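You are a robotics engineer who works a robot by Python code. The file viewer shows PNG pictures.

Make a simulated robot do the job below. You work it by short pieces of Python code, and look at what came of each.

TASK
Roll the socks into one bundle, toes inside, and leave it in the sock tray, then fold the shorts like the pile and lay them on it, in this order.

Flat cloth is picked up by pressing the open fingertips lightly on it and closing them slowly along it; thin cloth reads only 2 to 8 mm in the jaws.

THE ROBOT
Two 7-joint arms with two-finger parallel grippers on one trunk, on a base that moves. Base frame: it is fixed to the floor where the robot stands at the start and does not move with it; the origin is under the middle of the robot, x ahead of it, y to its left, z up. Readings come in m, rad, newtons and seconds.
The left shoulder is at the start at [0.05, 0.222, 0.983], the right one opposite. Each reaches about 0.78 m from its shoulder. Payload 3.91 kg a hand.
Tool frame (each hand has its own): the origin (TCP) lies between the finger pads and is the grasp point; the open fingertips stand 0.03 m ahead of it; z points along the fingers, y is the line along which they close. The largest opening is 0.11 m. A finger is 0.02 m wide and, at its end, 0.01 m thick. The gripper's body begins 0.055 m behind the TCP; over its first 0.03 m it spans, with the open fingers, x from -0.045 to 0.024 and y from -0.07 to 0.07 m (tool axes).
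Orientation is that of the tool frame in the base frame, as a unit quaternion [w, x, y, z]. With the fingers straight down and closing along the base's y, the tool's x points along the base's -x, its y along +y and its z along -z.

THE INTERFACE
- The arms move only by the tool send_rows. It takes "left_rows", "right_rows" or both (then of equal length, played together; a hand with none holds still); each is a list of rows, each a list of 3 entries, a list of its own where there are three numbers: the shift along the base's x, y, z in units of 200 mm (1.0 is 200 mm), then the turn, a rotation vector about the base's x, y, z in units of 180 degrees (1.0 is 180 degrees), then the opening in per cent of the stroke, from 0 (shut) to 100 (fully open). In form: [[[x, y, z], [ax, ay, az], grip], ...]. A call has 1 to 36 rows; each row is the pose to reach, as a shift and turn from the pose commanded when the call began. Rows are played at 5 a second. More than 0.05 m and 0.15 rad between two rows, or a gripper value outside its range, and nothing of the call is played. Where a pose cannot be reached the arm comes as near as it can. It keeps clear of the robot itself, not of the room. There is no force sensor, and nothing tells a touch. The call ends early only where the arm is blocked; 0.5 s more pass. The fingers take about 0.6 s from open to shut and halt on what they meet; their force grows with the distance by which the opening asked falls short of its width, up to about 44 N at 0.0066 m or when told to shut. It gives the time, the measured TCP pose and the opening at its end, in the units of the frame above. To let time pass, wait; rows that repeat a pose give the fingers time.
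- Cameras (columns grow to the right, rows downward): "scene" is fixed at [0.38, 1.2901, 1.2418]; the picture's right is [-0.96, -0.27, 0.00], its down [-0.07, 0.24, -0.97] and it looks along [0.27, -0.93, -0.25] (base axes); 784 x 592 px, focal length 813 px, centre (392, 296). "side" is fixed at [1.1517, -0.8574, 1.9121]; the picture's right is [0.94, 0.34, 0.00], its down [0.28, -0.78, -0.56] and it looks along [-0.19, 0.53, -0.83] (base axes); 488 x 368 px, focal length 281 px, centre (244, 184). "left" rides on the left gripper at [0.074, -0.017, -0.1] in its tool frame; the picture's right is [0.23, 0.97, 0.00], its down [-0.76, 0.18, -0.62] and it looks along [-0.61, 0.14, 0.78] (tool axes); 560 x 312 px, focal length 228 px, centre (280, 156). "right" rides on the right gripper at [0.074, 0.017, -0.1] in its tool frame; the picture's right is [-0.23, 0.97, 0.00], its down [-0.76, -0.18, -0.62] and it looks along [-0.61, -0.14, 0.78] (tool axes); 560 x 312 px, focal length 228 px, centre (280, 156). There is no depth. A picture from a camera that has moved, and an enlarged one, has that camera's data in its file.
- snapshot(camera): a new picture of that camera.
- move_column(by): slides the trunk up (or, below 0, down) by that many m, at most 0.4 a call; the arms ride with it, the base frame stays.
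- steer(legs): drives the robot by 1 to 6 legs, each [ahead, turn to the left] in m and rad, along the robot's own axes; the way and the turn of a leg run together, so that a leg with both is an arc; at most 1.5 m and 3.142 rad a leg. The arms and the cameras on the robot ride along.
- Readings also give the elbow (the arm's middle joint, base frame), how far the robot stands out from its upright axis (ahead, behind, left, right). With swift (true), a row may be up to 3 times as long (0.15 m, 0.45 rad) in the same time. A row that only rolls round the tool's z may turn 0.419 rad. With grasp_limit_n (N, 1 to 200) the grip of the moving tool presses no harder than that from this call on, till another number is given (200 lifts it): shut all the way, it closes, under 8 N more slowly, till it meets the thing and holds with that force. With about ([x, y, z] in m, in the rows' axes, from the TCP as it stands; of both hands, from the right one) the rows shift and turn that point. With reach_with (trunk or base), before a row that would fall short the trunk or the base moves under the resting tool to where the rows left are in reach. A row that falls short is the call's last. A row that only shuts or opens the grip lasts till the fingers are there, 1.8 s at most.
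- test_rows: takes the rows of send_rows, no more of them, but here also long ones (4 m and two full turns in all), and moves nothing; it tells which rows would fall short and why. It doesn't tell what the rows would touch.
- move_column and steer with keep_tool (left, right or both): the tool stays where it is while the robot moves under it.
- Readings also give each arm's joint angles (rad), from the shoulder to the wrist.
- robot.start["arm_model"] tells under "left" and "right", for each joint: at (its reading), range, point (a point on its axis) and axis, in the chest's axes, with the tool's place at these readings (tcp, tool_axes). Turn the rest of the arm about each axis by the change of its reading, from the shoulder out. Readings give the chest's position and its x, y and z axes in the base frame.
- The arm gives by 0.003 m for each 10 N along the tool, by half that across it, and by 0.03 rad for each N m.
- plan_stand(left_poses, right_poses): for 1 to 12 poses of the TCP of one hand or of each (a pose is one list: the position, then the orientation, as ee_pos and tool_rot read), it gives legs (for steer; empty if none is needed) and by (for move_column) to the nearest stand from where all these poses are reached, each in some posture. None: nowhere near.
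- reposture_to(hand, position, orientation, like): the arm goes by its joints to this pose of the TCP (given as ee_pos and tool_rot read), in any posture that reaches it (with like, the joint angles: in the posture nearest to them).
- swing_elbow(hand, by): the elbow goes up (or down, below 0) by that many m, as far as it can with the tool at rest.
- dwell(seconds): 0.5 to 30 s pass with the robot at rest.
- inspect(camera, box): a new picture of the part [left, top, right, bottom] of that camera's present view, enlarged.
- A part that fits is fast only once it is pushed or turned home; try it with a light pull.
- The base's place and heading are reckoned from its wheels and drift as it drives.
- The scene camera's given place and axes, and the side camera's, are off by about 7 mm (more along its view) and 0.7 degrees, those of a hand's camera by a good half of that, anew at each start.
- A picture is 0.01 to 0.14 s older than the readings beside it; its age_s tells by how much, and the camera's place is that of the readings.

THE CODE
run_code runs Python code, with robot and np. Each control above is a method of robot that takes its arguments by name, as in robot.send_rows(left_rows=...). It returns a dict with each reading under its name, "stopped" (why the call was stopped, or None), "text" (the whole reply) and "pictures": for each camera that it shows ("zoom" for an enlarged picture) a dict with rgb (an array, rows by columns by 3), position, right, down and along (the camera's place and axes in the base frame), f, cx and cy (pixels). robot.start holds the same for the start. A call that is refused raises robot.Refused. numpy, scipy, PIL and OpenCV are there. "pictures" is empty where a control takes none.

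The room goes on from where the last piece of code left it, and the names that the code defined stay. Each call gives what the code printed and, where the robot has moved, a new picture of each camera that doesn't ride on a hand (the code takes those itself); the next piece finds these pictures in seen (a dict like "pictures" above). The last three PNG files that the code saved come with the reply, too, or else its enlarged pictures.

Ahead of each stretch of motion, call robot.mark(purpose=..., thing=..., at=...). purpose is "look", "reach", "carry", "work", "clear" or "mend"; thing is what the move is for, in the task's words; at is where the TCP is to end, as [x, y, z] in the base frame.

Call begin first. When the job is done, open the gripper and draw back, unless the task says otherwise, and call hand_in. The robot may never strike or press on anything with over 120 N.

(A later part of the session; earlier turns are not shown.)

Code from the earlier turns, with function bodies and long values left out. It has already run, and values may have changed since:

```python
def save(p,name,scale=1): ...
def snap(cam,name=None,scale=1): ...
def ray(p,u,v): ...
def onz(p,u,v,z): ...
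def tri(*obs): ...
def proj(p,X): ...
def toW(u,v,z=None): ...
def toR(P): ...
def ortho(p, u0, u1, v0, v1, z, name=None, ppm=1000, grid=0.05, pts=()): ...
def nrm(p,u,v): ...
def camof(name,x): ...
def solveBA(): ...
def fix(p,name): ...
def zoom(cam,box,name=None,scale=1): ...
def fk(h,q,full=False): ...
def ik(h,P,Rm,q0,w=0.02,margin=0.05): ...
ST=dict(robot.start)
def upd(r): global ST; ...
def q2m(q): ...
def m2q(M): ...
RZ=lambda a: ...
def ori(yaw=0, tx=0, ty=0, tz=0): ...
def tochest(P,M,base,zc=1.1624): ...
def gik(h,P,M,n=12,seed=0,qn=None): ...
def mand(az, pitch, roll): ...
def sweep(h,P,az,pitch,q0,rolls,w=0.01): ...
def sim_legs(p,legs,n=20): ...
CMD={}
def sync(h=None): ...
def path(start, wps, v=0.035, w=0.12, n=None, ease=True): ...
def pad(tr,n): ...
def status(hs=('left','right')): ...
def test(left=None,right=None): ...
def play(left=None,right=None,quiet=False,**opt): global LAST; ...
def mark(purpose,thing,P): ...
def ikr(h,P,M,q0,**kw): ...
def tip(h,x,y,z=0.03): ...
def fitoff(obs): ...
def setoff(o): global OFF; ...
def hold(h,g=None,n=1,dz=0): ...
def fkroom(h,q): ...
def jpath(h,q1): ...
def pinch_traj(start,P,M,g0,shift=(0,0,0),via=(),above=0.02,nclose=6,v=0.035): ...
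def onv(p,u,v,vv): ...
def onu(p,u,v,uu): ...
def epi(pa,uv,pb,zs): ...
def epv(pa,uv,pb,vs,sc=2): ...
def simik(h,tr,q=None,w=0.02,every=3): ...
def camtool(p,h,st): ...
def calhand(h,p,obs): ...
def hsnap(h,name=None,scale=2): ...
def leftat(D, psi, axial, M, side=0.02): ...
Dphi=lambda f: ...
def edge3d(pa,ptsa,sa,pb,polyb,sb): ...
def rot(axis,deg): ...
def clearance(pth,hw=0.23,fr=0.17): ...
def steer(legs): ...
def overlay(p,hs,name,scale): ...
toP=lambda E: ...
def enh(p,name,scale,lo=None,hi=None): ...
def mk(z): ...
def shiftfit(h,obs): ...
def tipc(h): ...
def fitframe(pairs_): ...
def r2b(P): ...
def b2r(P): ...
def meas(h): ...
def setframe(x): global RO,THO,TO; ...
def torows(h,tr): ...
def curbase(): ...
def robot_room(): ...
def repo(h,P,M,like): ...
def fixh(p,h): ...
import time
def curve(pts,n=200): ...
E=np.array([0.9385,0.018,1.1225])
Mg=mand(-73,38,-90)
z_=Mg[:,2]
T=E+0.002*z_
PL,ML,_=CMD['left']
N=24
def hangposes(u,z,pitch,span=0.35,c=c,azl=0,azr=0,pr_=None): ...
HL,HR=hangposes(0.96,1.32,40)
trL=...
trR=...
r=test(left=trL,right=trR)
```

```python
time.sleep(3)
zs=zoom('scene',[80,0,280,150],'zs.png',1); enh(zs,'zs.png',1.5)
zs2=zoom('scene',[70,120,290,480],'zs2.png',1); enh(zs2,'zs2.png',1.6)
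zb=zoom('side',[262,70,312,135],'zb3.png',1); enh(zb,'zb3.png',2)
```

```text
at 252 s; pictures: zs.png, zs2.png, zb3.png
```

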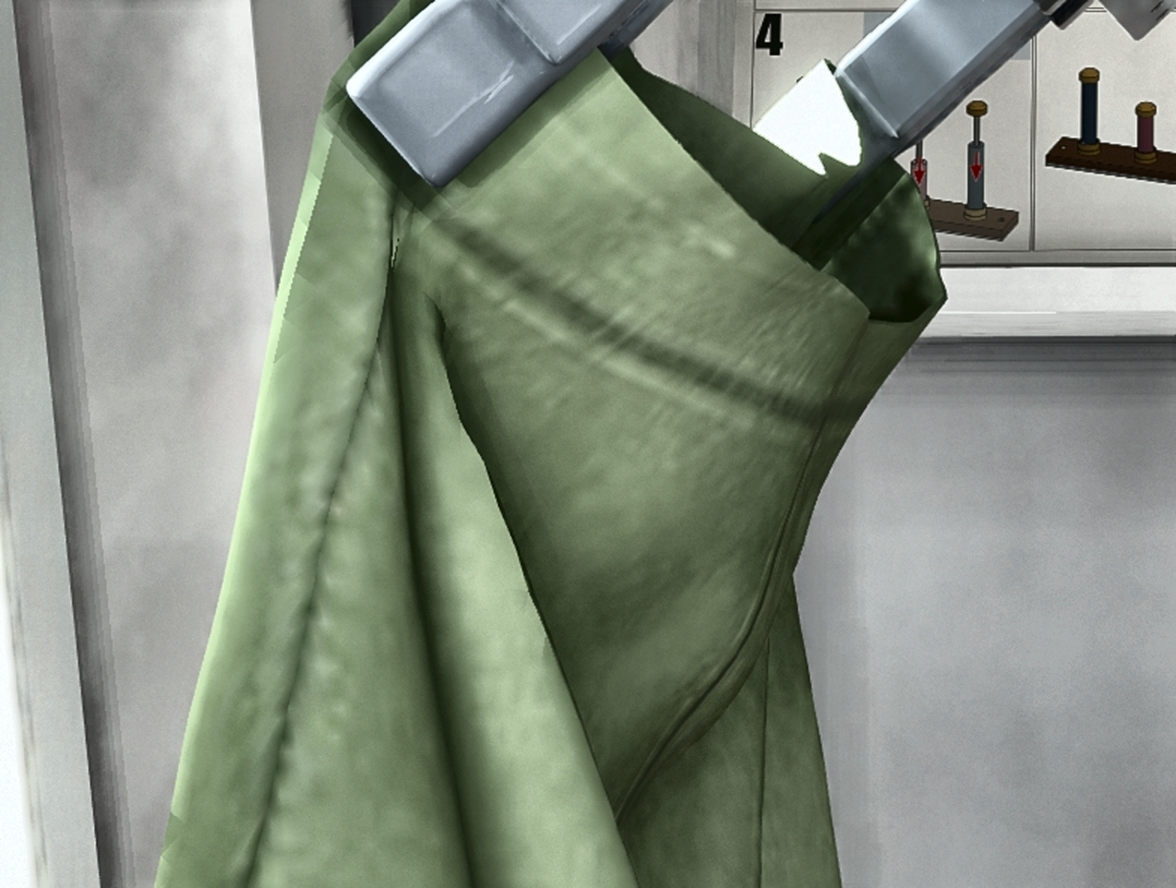

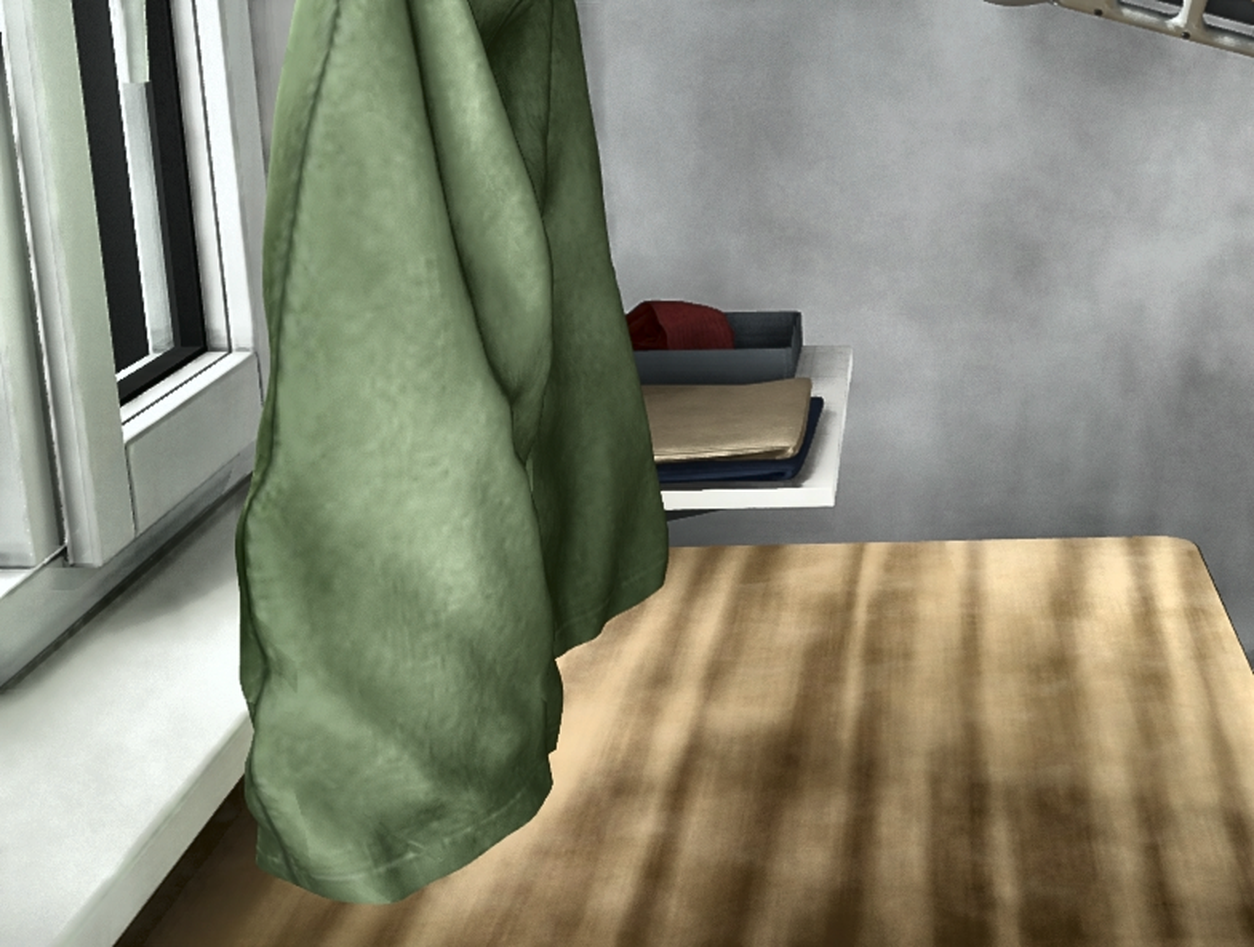

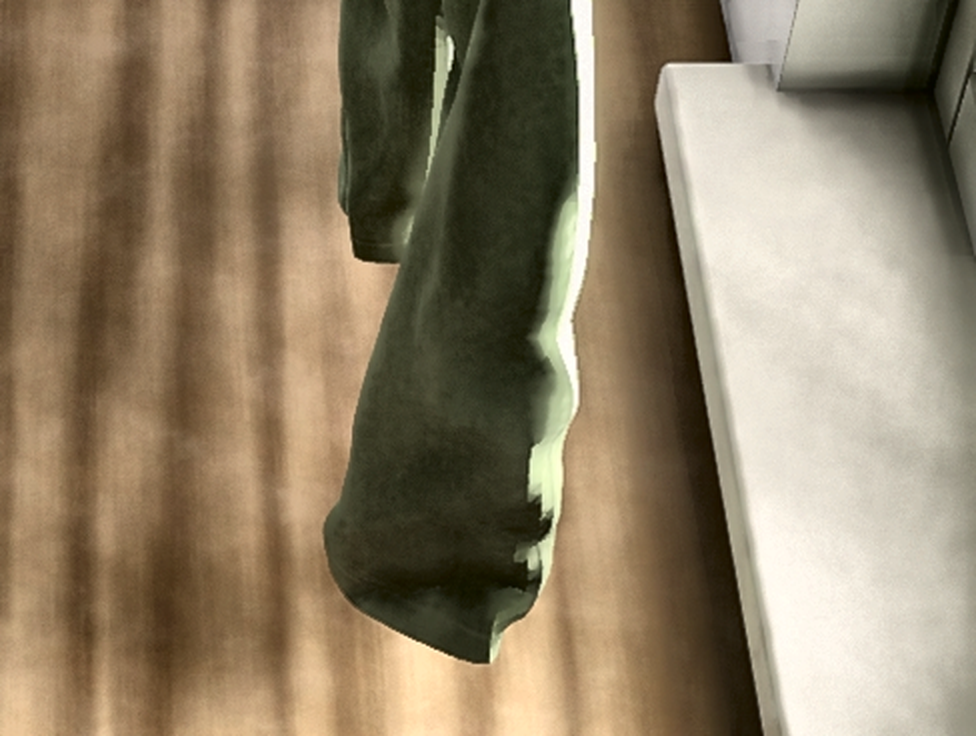

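```python
for x,y,v in [(385,903,0.28),(260,860,0.3),(550,790,0.17),(665,585,-0.12),(560,655,0.0)]:
    print(onv(zs2,x/1.6,y/1.6,v).round(3))
r=tri((zs2,600/1.6,632/1.6),(zb,490/2,660/2)); print(toR(r[0]),r[1])
r=tri((zs2,667/1.6,575/1.6),(zb,325/2,540/2)); print(toR(r[0]),r[1])
r=tri((zs2,552/1.6,785/1.6),(zb,352/2,255/2)); print(toR(r[0]),r[1])
def both(wps,**kw):
    L=path(CMD['left'],[w[0] for w in wps],**kw); Rr=path(CMD['right'],[w[1] for w in wps],**{**kw,'n':len(L)}); return L,Rr
A=hangposes(1.09,1.31,35,0.36)
L,Rr=both([A],n=12); simik('left',L,every=6); simik('right',Rr,every=6); test(left=L,right=Rr)
```

```text
[1.011 0.28  0.853]
[1.052 0.3   0.883]
[0.962 0.17  0.853]
[ 0.939 -0.12   0.857]
[ 0.982 -0.     0.858]
[ 0.99523943 -0.12215902  0.8327    ] [0.0173, 0.0173]
[ 0.93346431 -0.08137086  0.8755    ] [0.0004, 0.0004]
[0.96358207 0.15604626 0.85      ] [0.0001, 0.0001]
0 [ 2.11  0.7  -1.45  1.35  1.36 -1.41 -2.51] 0.0 0.0
6 [ 2.04  0.53 -1.46  1.01  1.32 -1.25 -2.67] 0.0 0.0
11 [ 2.    0.33 -1.44  0.61  1.34 -1.13 -2.87] 0.0 0.0
0 [ 1.76  0.22 -0.76  1.34  0.71 -1.9   0.69] 0.0 0.0
6 [ 1.78  0.16 -0.8   1.03  0.64 -1.63  0.57] 0.0 0.0
11 [ 1.84  0.06 -0.82  0.69  0.62 -1.4   0.46] 0.0 0.0
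every row is in reach
at 252 s; pictures: scene, side
```

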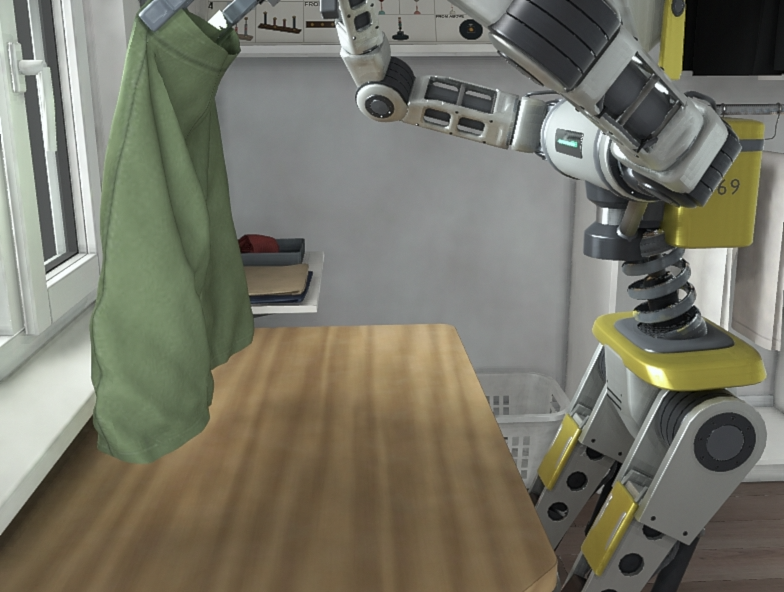

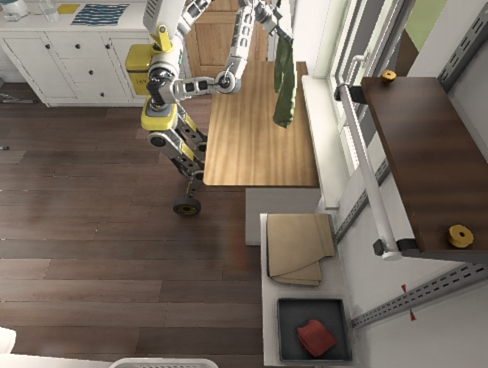

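```python
def simik2(h,tr,q,b,zc,every=3,w=0.02):
    for i,(P,M,g) in enumerate(tr):
        q,e,ea=ik(h,*tochest(P,M,b,zc),q,w=w)
        if i%every==0 or i==len(tr)-1: print(h[0],i,q.round(2),round(e,3),round(ea,3))
    return q
b0,zc0=curbase(); print(b0,zc0)
A=hangposes(1.06,1.285,38,0.36)
L1,R1=both([A],n=12)
W=[hangposes(1.035,1.245,40,0.36),hangposes(0.96,1.175,42,0.36),hangposes(0.87,1.085,42,0.36)]
L2=path(A[0],[w[0] for w in W],n=14); R2=path(A[1],[w[1] for w in W],n=14)
W3=[hangposes(0.74,0.945,35,0.36),hangposes(0.63,0.84,22,0.36),hangposes(0.578,0.806,12,0.36)]
L3=path(W[-1][0],[w[0] for w in W3],n=18); R3=path(W[-1][1],[w[1] for w in W3],n=18)
ql=simik2('left',L1+L2,np.array(ST['left_joint angles']),b0,zc0,5); qr=simik2('right',R1+R2,np.array(ST['right_joint angles']),b0,zc0,5)
b1=np.array(b0)+[-0.2,0,0]
ql=simik2('left',[L2[-1]]*2+L3,ql,b1,zc0,4); qr=simik2('right',[R2[-1]]*2+R3,qr,b1,zc0,4)
test(left=L1+L2,right=R1+R2)
```

```text
(np.float64(0.3795239974206014), np.float64(-0.00730308281952622), np.float64(1.4755839197106824)) 1.1644176306053526
l 0 [ 2.11  0.7  -1.45  1.35  1.36 -1.41 -2.51] 0.0 0.0
l 5 [ 2.05  0.62 -1.46  1.18  1.32 -1.31 -2.58] 0.0 0.0
l 10 [ 1.99  0.5  -1.47  0.95  1.32 -1.2  -2.69] 0.0 0.0
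l 15 [ 1.93  0.69 -1.51  1.32  1.26 -1.21 -2.49] 0.0 0.0
l 20 [ 1.86  0.96 -1.55  1.83  1.15 -1.23 -2.22] 0.0 0.0
l 25 [ 1.76  1.14 -1.61  2.17  0.98 -1.21 -2.02] 0.0 0.0
r 0 [ 1.75  0.22 -0.76  1.34  0.71 -1.9   0.7 ] 0.0 0.0
r 5 [ 1.74  0.2  -0.79  1.19  0.67 -1.74  0.63] 0.0 0.0
r 10 [ 1.74  0.15 -0.81  0.98  0.63 -1.57  0.56] 0.0 0.0
r 15 [ 1.56  0.27 -0.82  1.34  0.64 -1.7   0.7 ] 0.0 0.0
r 20 [ 1.33  0.4  -0.82  1.84  0.64 -1.87  0.91] 0.0 0.0
r 25 [ 1.14  0.49 -0.87  2.17  0.57 -1.94  1.08] 0.0 0.0
l 0 [ 1.67  0.63 -1.58  1.19  1.13 -0.95 -2.46] 0.0 0.0
l 4 [ 1.6   0.76 -1.61  1.46  0.95 -0.92 -2.24] 0.0 0.0
l 8 [ 1.42  0.94 -1.63  1.79  0.56 -0.9  -1.91] 0.0 0.0
l 12 [ 1.14  1.05 -1.65  2.    0.02 -0.92 -1.55] 0.0 0.0
l 16 [ 0.83  1.07 -1.72  2.03 -0.59 -1.05 -1.19] 0.0 0.0
l 19 [ 0.66  1.03 -1.79  1.95 -0.96 -1.23 -0.98] 0.0 0.0
r 0 [ 1.32  0.28 -0.91  1.25  0.54 -1.4   0.72] 0.0 0.0
r 4 [ 1.18  0.37 -0.94  1.51  0.46 -1.42  0.85] 0.0 0.0
r 8 [ 0.94  0.5  -1.01  1.84  0.25 -1.42  1.04] 0.0 0.0
r 12 [ 0.68  0.6  -1.15  2.02 -0.12 -1.37  1.26] 0.0 0.0
r 16 [ 0.44  0.63 -1.32  2.03 -0.64 -1.33  1.53] 0.0 0.0
r 19 [ 0.31  0.62 -1.44  1.94 -1.   -1.37  1.73] 0.0 0.0
every row is in reach
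at 252 s; pictures: scene, side
```

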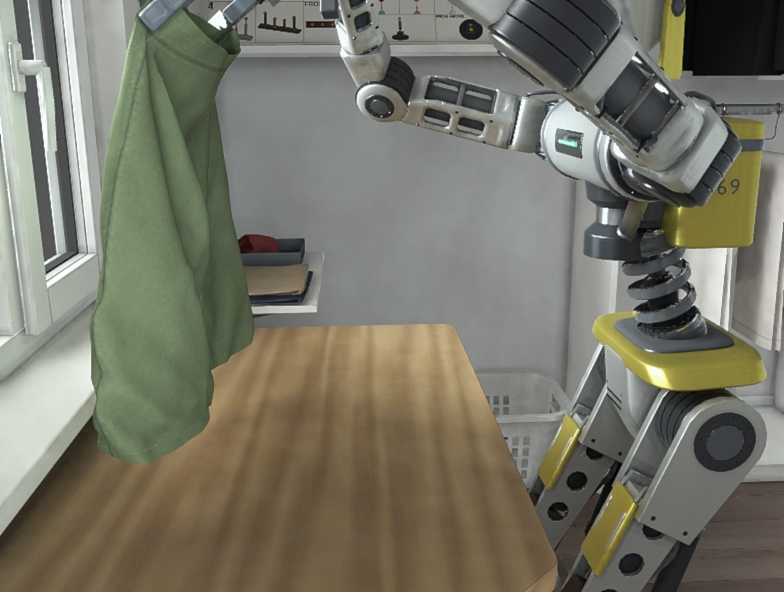

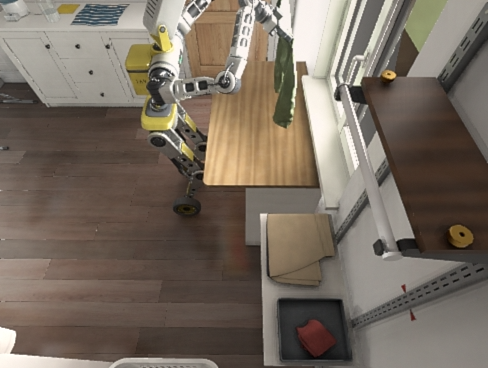

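```python
mark('work','shorts (lay them flat on the table)',W3[-1][0][0])
play(left=L1+L2,right=R1+R2)
time.sleep(1)
zs=zoom('scene',[40,180,400,500],'zs.png',1); enh(zs,'zs.png',1.5)
zb=zoom('side',[230,60,320,160],'zb3.png',1); enh(zb,'zb3.png',2)
pl=hsnap('left','l1.png')
```

```text
left P [0.8688 0.2505 1.0848] err [ 0.3  0.5 -1.5] ang 0.2 grip 0.0022 q [ 1.77  1.15 -1.63  2.17  0.97 -1.2  -2.01]
right P [ 0.8567 -0.1094  1.0981] err [0.  0.6 1.1] ang 0.4 grip 0.0016 q [ 1.28  0.57 -1.04  2.17  0.68 -1.85  1.23]
t 258.1 chest [ 0.38  -0.008  1.167]
at 259 s; pictures: scene, side, zs.png, zb3.png, l1.png
```

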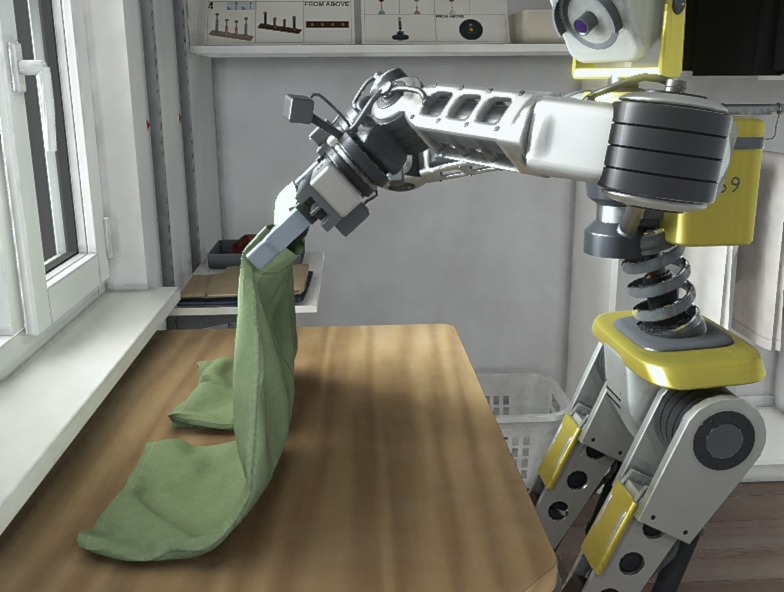

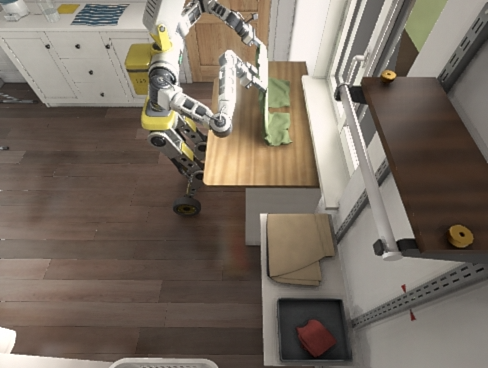

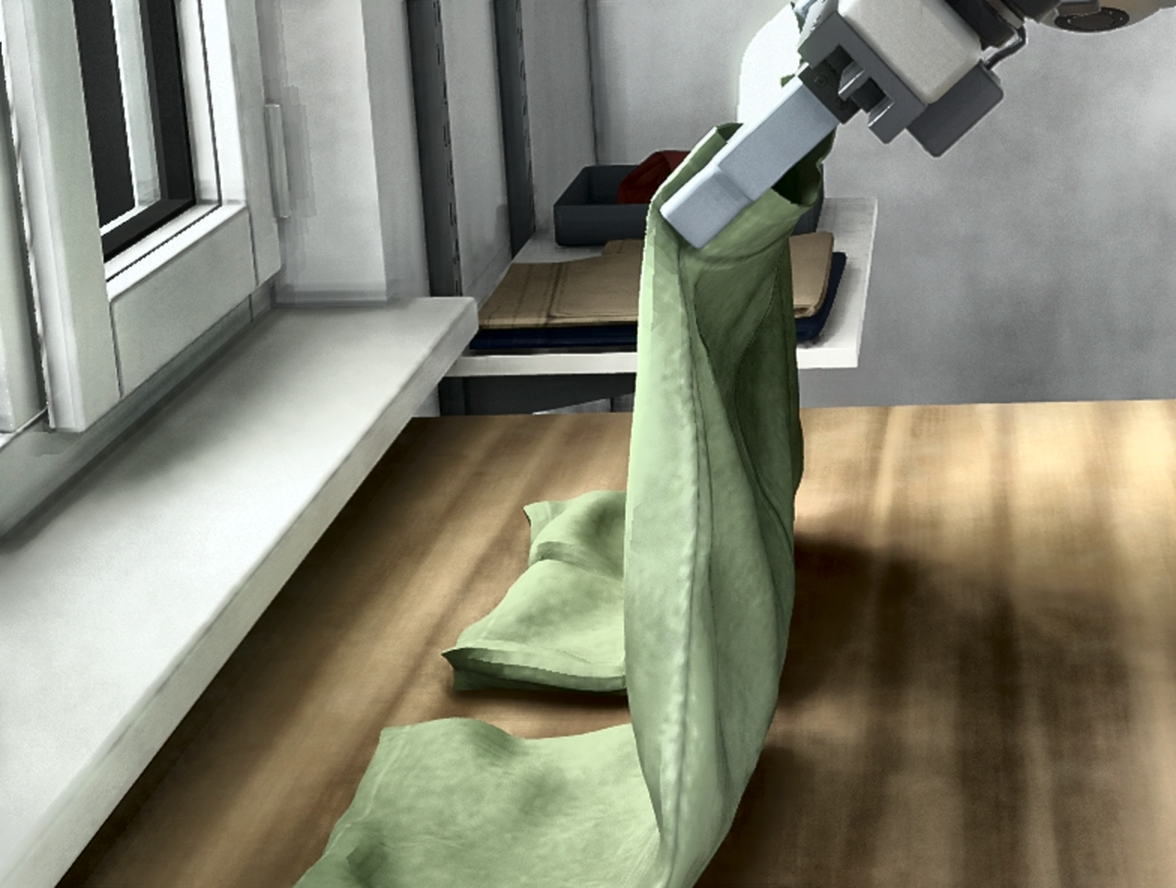

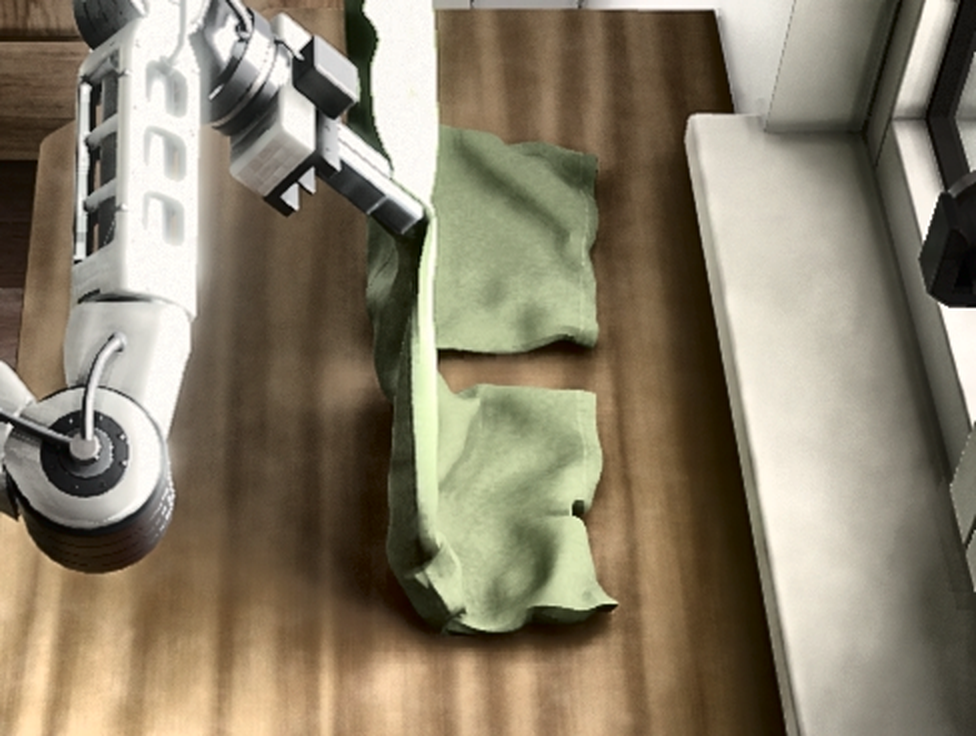

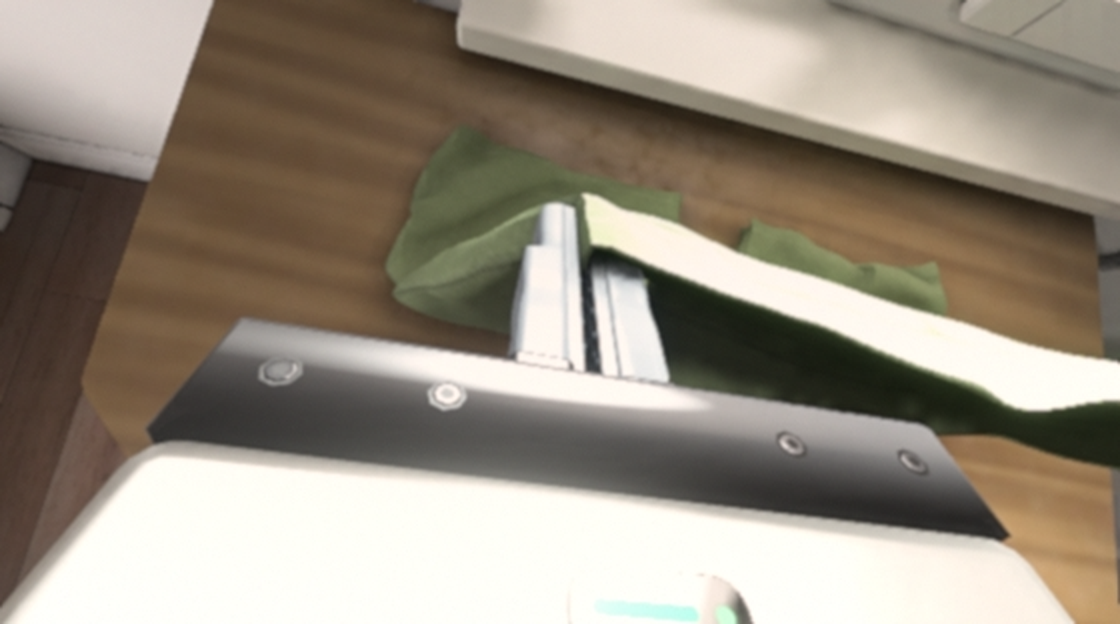

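```python
r=upd(robot.steer(legs=[[-0.2,0.0]],keep_tool='both')); print(r['stopped'],robot_room().round(3)); status()
```

```text
None [ 0.181 -0.018  0.023]
left P [0.8736 0.2488 1.0854] err [ 5.  -1.2 -0.9] ang 0.3 grip 0.0022 q [ 1.7   0.64 -1.62  1.19  1.17 -0.92 -2.46]
right P [ 0.8603 -0.1129  1.0973] err [ 3.7 -2.9  0.3] ang 0.3 grip 0.0016 q [ 1.41  0.32 -1.07  1.24  0.65 -1.36  0.81]
t 263.7 chest [ 0.183 -0.014  1.164]
at 264 s; pictures: scene, side
```

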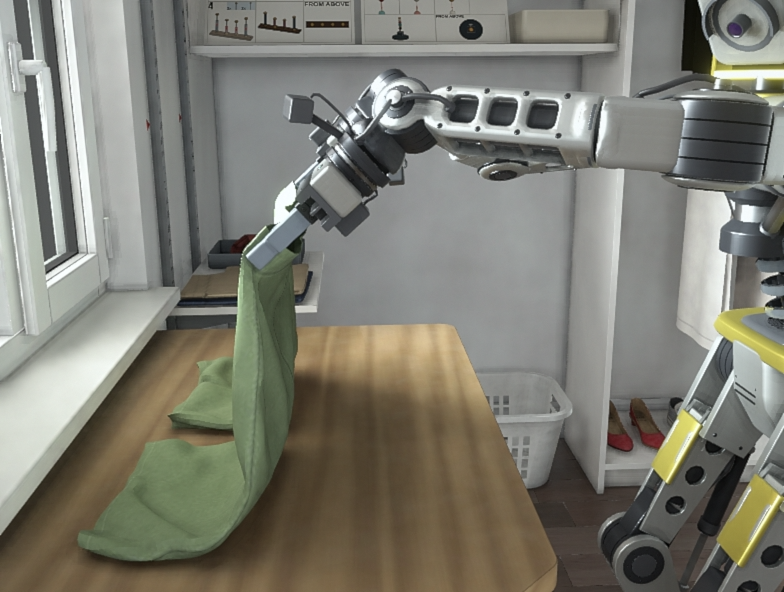

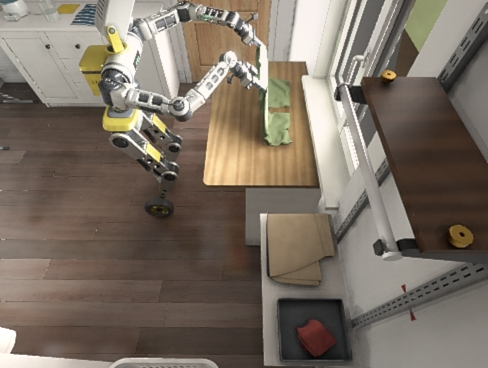

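```python
sync()
zs=zoom('scene',[220,170,380,290],'zs.png',1); overlay(zs,['left'],'ov1.png',1.5)
zb=zoom('side',[235,50,285,100],'zb3.png',1); overlay(zb,['right'],'ov2.png',2)
zo=zoom('side',[200,55,320,165]); ortho(zo,0.55,1.2,-0.35,0.55,0.79,'or.png',ppm=1000)
```

```text
at 265 s; pictures: zb3.png, ov2.png, or.png
```

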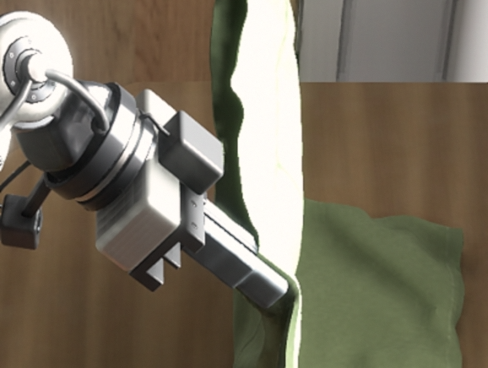

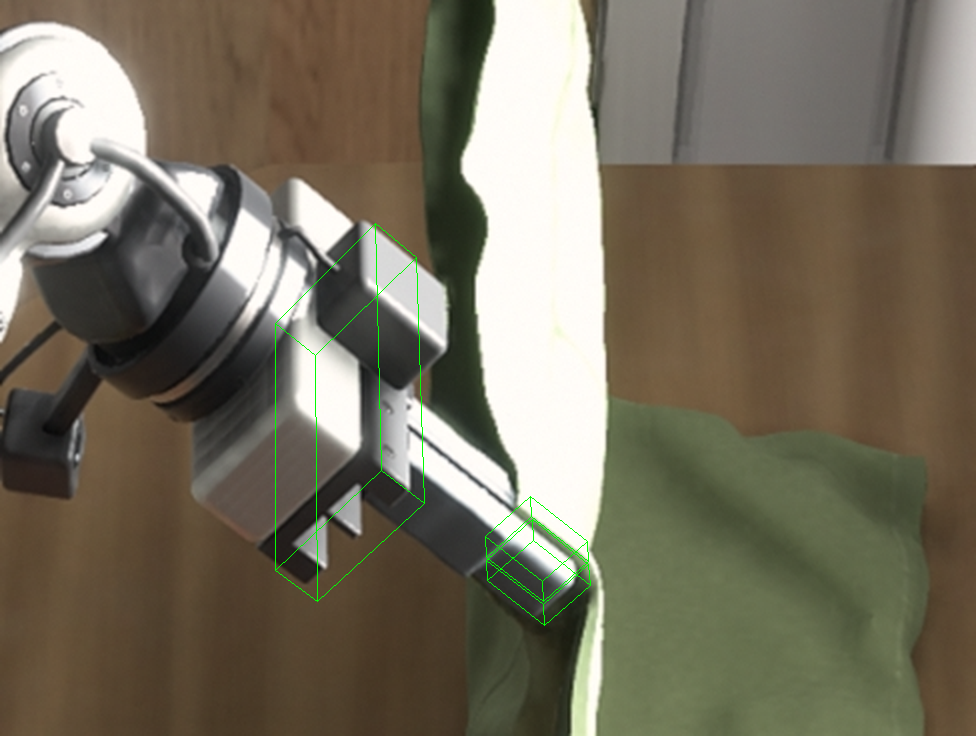

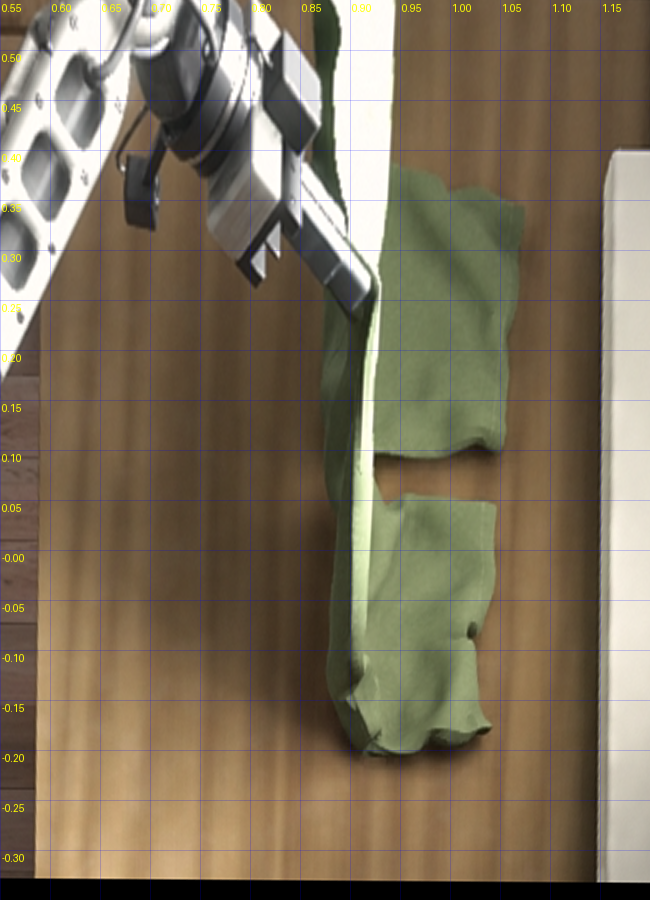

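```python
setframe([THO,*(TO+RO@np.array([0.004,0,0]))])
W3=[hangposes(0.735,0.95,35,0.36),hangposes(0.62,0.85,20,0.362),hangposes(0.558,0.805,8,0.364)]
L3=path(CMD['left'],[w[0] for w in W3],n=20); R3=path(CMD['right'],[w[1] for w in W3],n=20)
r=test(left=L3,right=R3)
if 'every row' in r['text']:
    mark('work','shorts (lay them flat on the table)',W3[-1][0][0])
    play(left=L3,right=R3)
    time.sleep(1)
    zs=zoom('scene',[60,300,620,590],'zs.png',1); enh(zs,'zs.png',1.5)
    zo=zoom('side',[190,55,320,165]); ortho(zo,0.45,1.15,-0.35,0.5,0.787,'or.png',ppm=1200)
    pl=hsnap('left','l1.png')
```

```text
every row is in reach
left P [0.5539 0.2514 0.8067] err [-2.1 -0.6  1.4] ang 0.4 grip 0.0022 q [ 0.64  1.04 -1.86  1.94 -1.09 -1.32 -0.9 ]
right P [ 0.5398 -0.1109  0.8087] err [-0.3  1.1  1.2] ang 0.3 grip 0.0016 q [ 0.45  0.6  -1.69  1.91 -1.04 -1.54  1.85]
t 269.2 chest [ 0.179 -0.013  1.166]
at 270 s; pictures: scene, side, zs.png, or.png, l1.png
```

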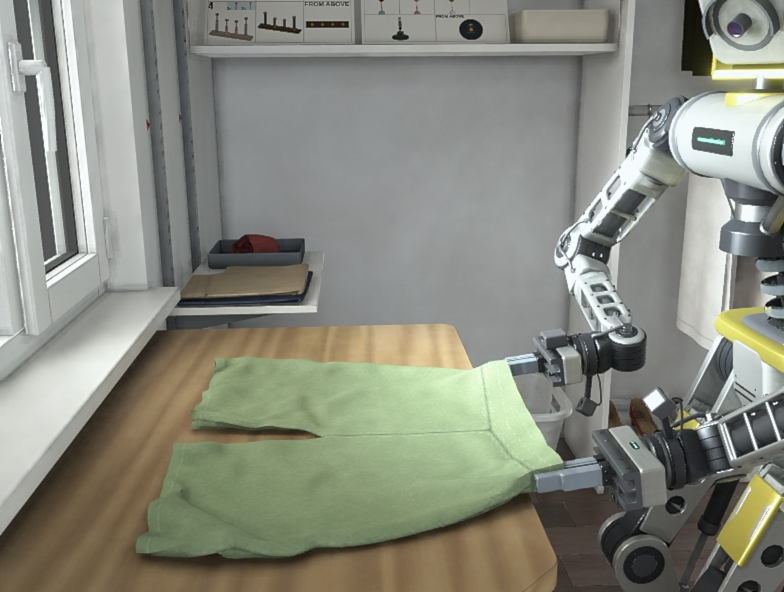

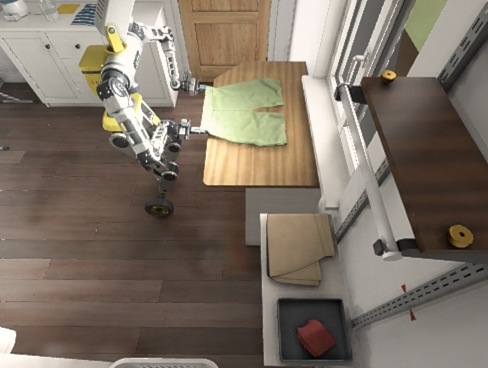

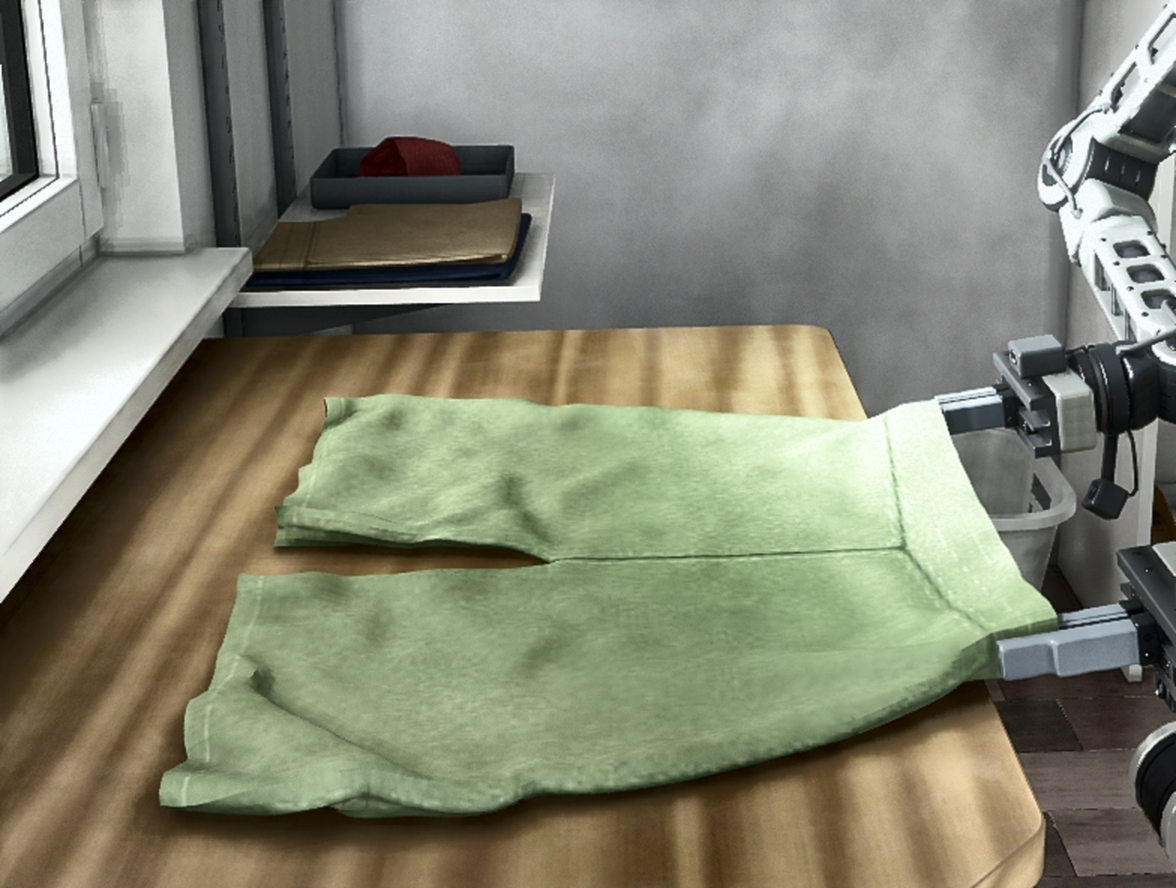

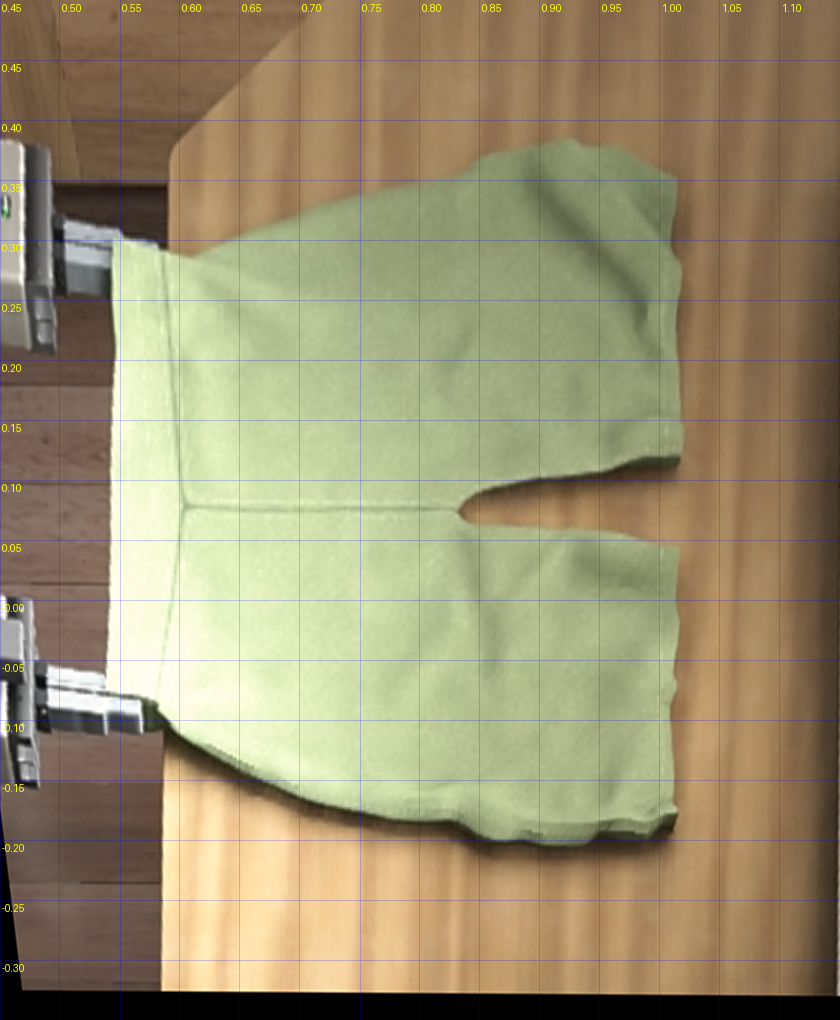

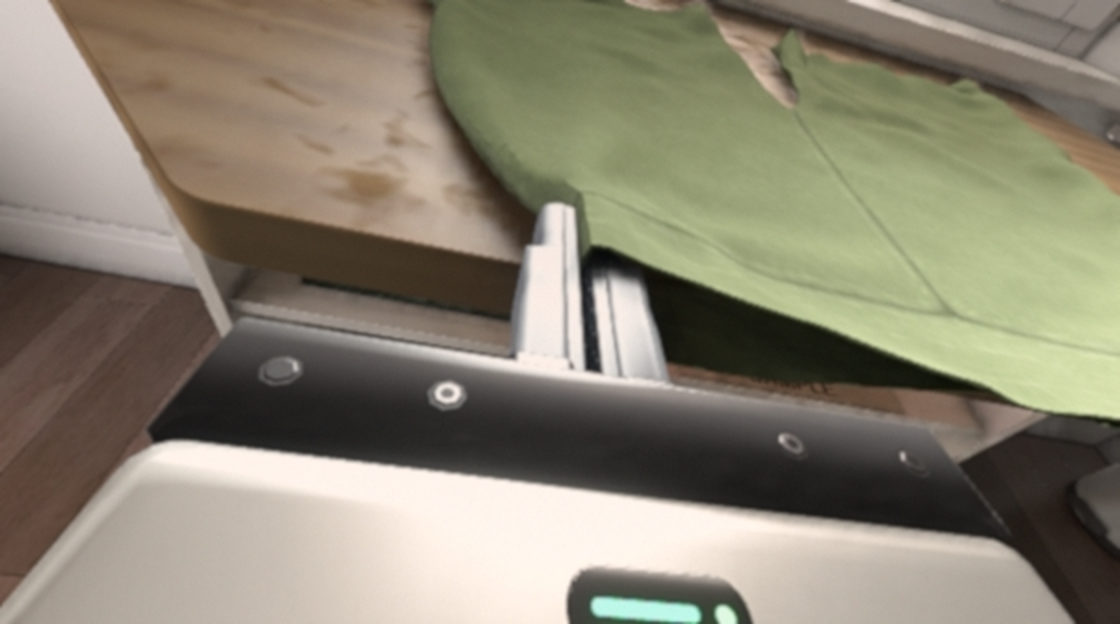

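```python
print(robot.start['arm_model']['left']['range'])
def fkb(h,q,b,zc):
    P,M,pts,_=fk(h,q,True); Rb=RZ(b[2]); o=np.array([b[0],b[1],zc]); return Rb@P+o,Rb@M,pts@Rb.T+o
def sols(h,P,M,b,zc,n=30,seed=0):
    rg=np.array(robot.start['arm_model'][h]['range']); rs=np.random.RandomState(seed); out=[]
    for i in range(n):
        q0=rs.uniform(rg[:,0],rg[:,1]); q,e,ea=ik(h,*tochest(P,M,b,zc),q0,w=0.002)
        if e<0.002 and ea<0.01: out.append(q)
    return out
bb=(0.355,-0.01,1.4)
for zc in (1.16,1.08):
  for yaw,ty in ((0,0),(0,-20),(0,20),(180,0)):
    M=ori(yaw,0,ty); tip=np.array([0.61,0.265,0.783]); P=tip-0.03*M[:,2]
    S=sols('right',P,M,bb,zc,n=14)
    print('zc',zc,yaw,ty,M[:,2].round(2),len(S))
    for q in S[:3]: print('   ',q.round(2),'elbow',fkb('right',q,bb,zc)[2][3].round(2))
```

```text
[[-1.15192, 2.96706], [-0.40143, 2.56563], [-2.56563, 2.56563], [0.03491, 2.51327], [-2.86234, 2.86234], [-2.00713, 2.00713], [-3.00197, 3.00197]]
zc 1.16 0 0 [ 0.  0. -1.] 0
zc 1.16 0 -20 [ 0.34  0.   -0.94] 0
zc 1.16 0 20 [-0.34  0.   -0.94] 0
zc 1.16 180 0 [ 0.  0. -1.] 0
zc 1.08 0 0 [ 0.  0. -1.] 0
zc 1.08 0 -20 [ 0.34  0.   -0.94] 0
zc 1.08 0 20 [-0.34  0.   -0.94] 0
zc 1.08 180 0 [ 0.  0. -1.] 0
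at 270 s; pictures: none, as the robot has not moved
```

```python
def best(h,P,M,b,zc,seeds):
    r=[ik(h,*tochest(P,M,b,zc),np.array(q0,float),w=0.002,margin=0.03) for q0 in seeds]
    return min(r,key=lambda t:t[1]*10+t[2])
seedsR=[[1.2,0,-1.2,1.2,0.5,-1.0,0.5],[1.5,-0.2,-1.6,0.8,0,-1.4,1.5],[0.8,-0.3,-1.5,1.0,1,-1.0,0],[2.0,-0.2,-1.6,1.0,-1,1.0,-1]]
for zc in (1.16,1.05):
  for nm,M in (('vert',ori(0)),('vert180',ori(180)),('ty+20',ori(0,0,20)),('az90p60',mand(90,60,0)),('az90p40',mand(90,40,0)),('az60p45',mand(60,45,0))):
    for v in np.arange(0.42,-0.05,-0.03):
        tip=np.array([0.61,v,0.783]); q,e,ea=best('right',tip-0.03*M[:,2],M,bb,zc,seedsR)
        if e<0.002 and ea<0.01: print(zc,nm,round(v,2),q.round(2),fkb('right',q,bb,zc)[2][3].round(2)); break
```

```text
1.16 vert 0.18 [ 0.8  -0.35 -1.45  1.34  0.76 -1.73  1.6 ] [ 0.6  -0.11  0.97]
1.16 vert180 0.18 [ 1.17 -0.36 -1.78  1.34  1.21 -1.43 -1.35] [ 0.66 -0.1   1.05]
1.16 ty+20 0.18 [ 0.86 -0.37 -1.35  1.08  1.1  -1.7   1.4 ] [ 0.61 -0.1   0.99]
1.16 az90p60 0.3 [ 0.84 -0.37 -1.57  1.23 -2.32  1.07  0.06] [ 0.61 -0.1   0.98]
1.16 az90p40 0.33 [ 0.32 -0.37 -1.12  1.24  0.5  -0.91  2.65] [ 0.5  -0.1   0.91]
1.16 az60p45 0.3 [ 0.97 -0.37 -1.94  1.42  0.29 -0.99 -1.92] [ 0.63 -0.1   1.  ]
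1.05 vert 0.18 [ 1.15 -0.37 -1.43  1.48  1.14 -1.81  1.8 ] [ 0.65 -0.1   0.94]
1.05 vert180 0.18 [ 1.32 -0.36 -1.55  1.48  1.33 -1.65 -1.29] [ 0.67 -0.1   0.98]
1.05 ty+20 0.18 [ 1.65 -0.37 -1.86  1.25 -1.04  1.3  -1.63] [ 0.68 -0.1   1.06]
1.05 az90p60 0.27 [ 1.72 -0.37 -1.92  1.55 -1.67  0.69  0.48] [ 0.68 -0.1   1.08]
1.05 az90p40 0.33 [ 0.54 -0.37 -1.19  1.49  0.56 -1.14  2.96] [ 0.55 -0.1   0.82]
1.05 az60p45 0.3 [ 1.09 -0.37 -1.69  1.64 -2.69  1.24  1.08] [ 0.65 -0.1   0.92]
at 270 s; pictures: none, as the robot has not moved
```

```python
zs=zoom('scene',[120,440,320,590],'zs.png',1); enh(zs,'zs.png',1.5)
zb=zoom('side',[258,70,292,96],'zb3.png',1); enh(zb,'zb3.png',2)
zb2=zoom('side',[256,122,294,151],'zb4.png',1); enh(zb2,'zb4.png',2)
```

```text
at 270 s; pictures: zs.png, zb3.png, zb4.png
```

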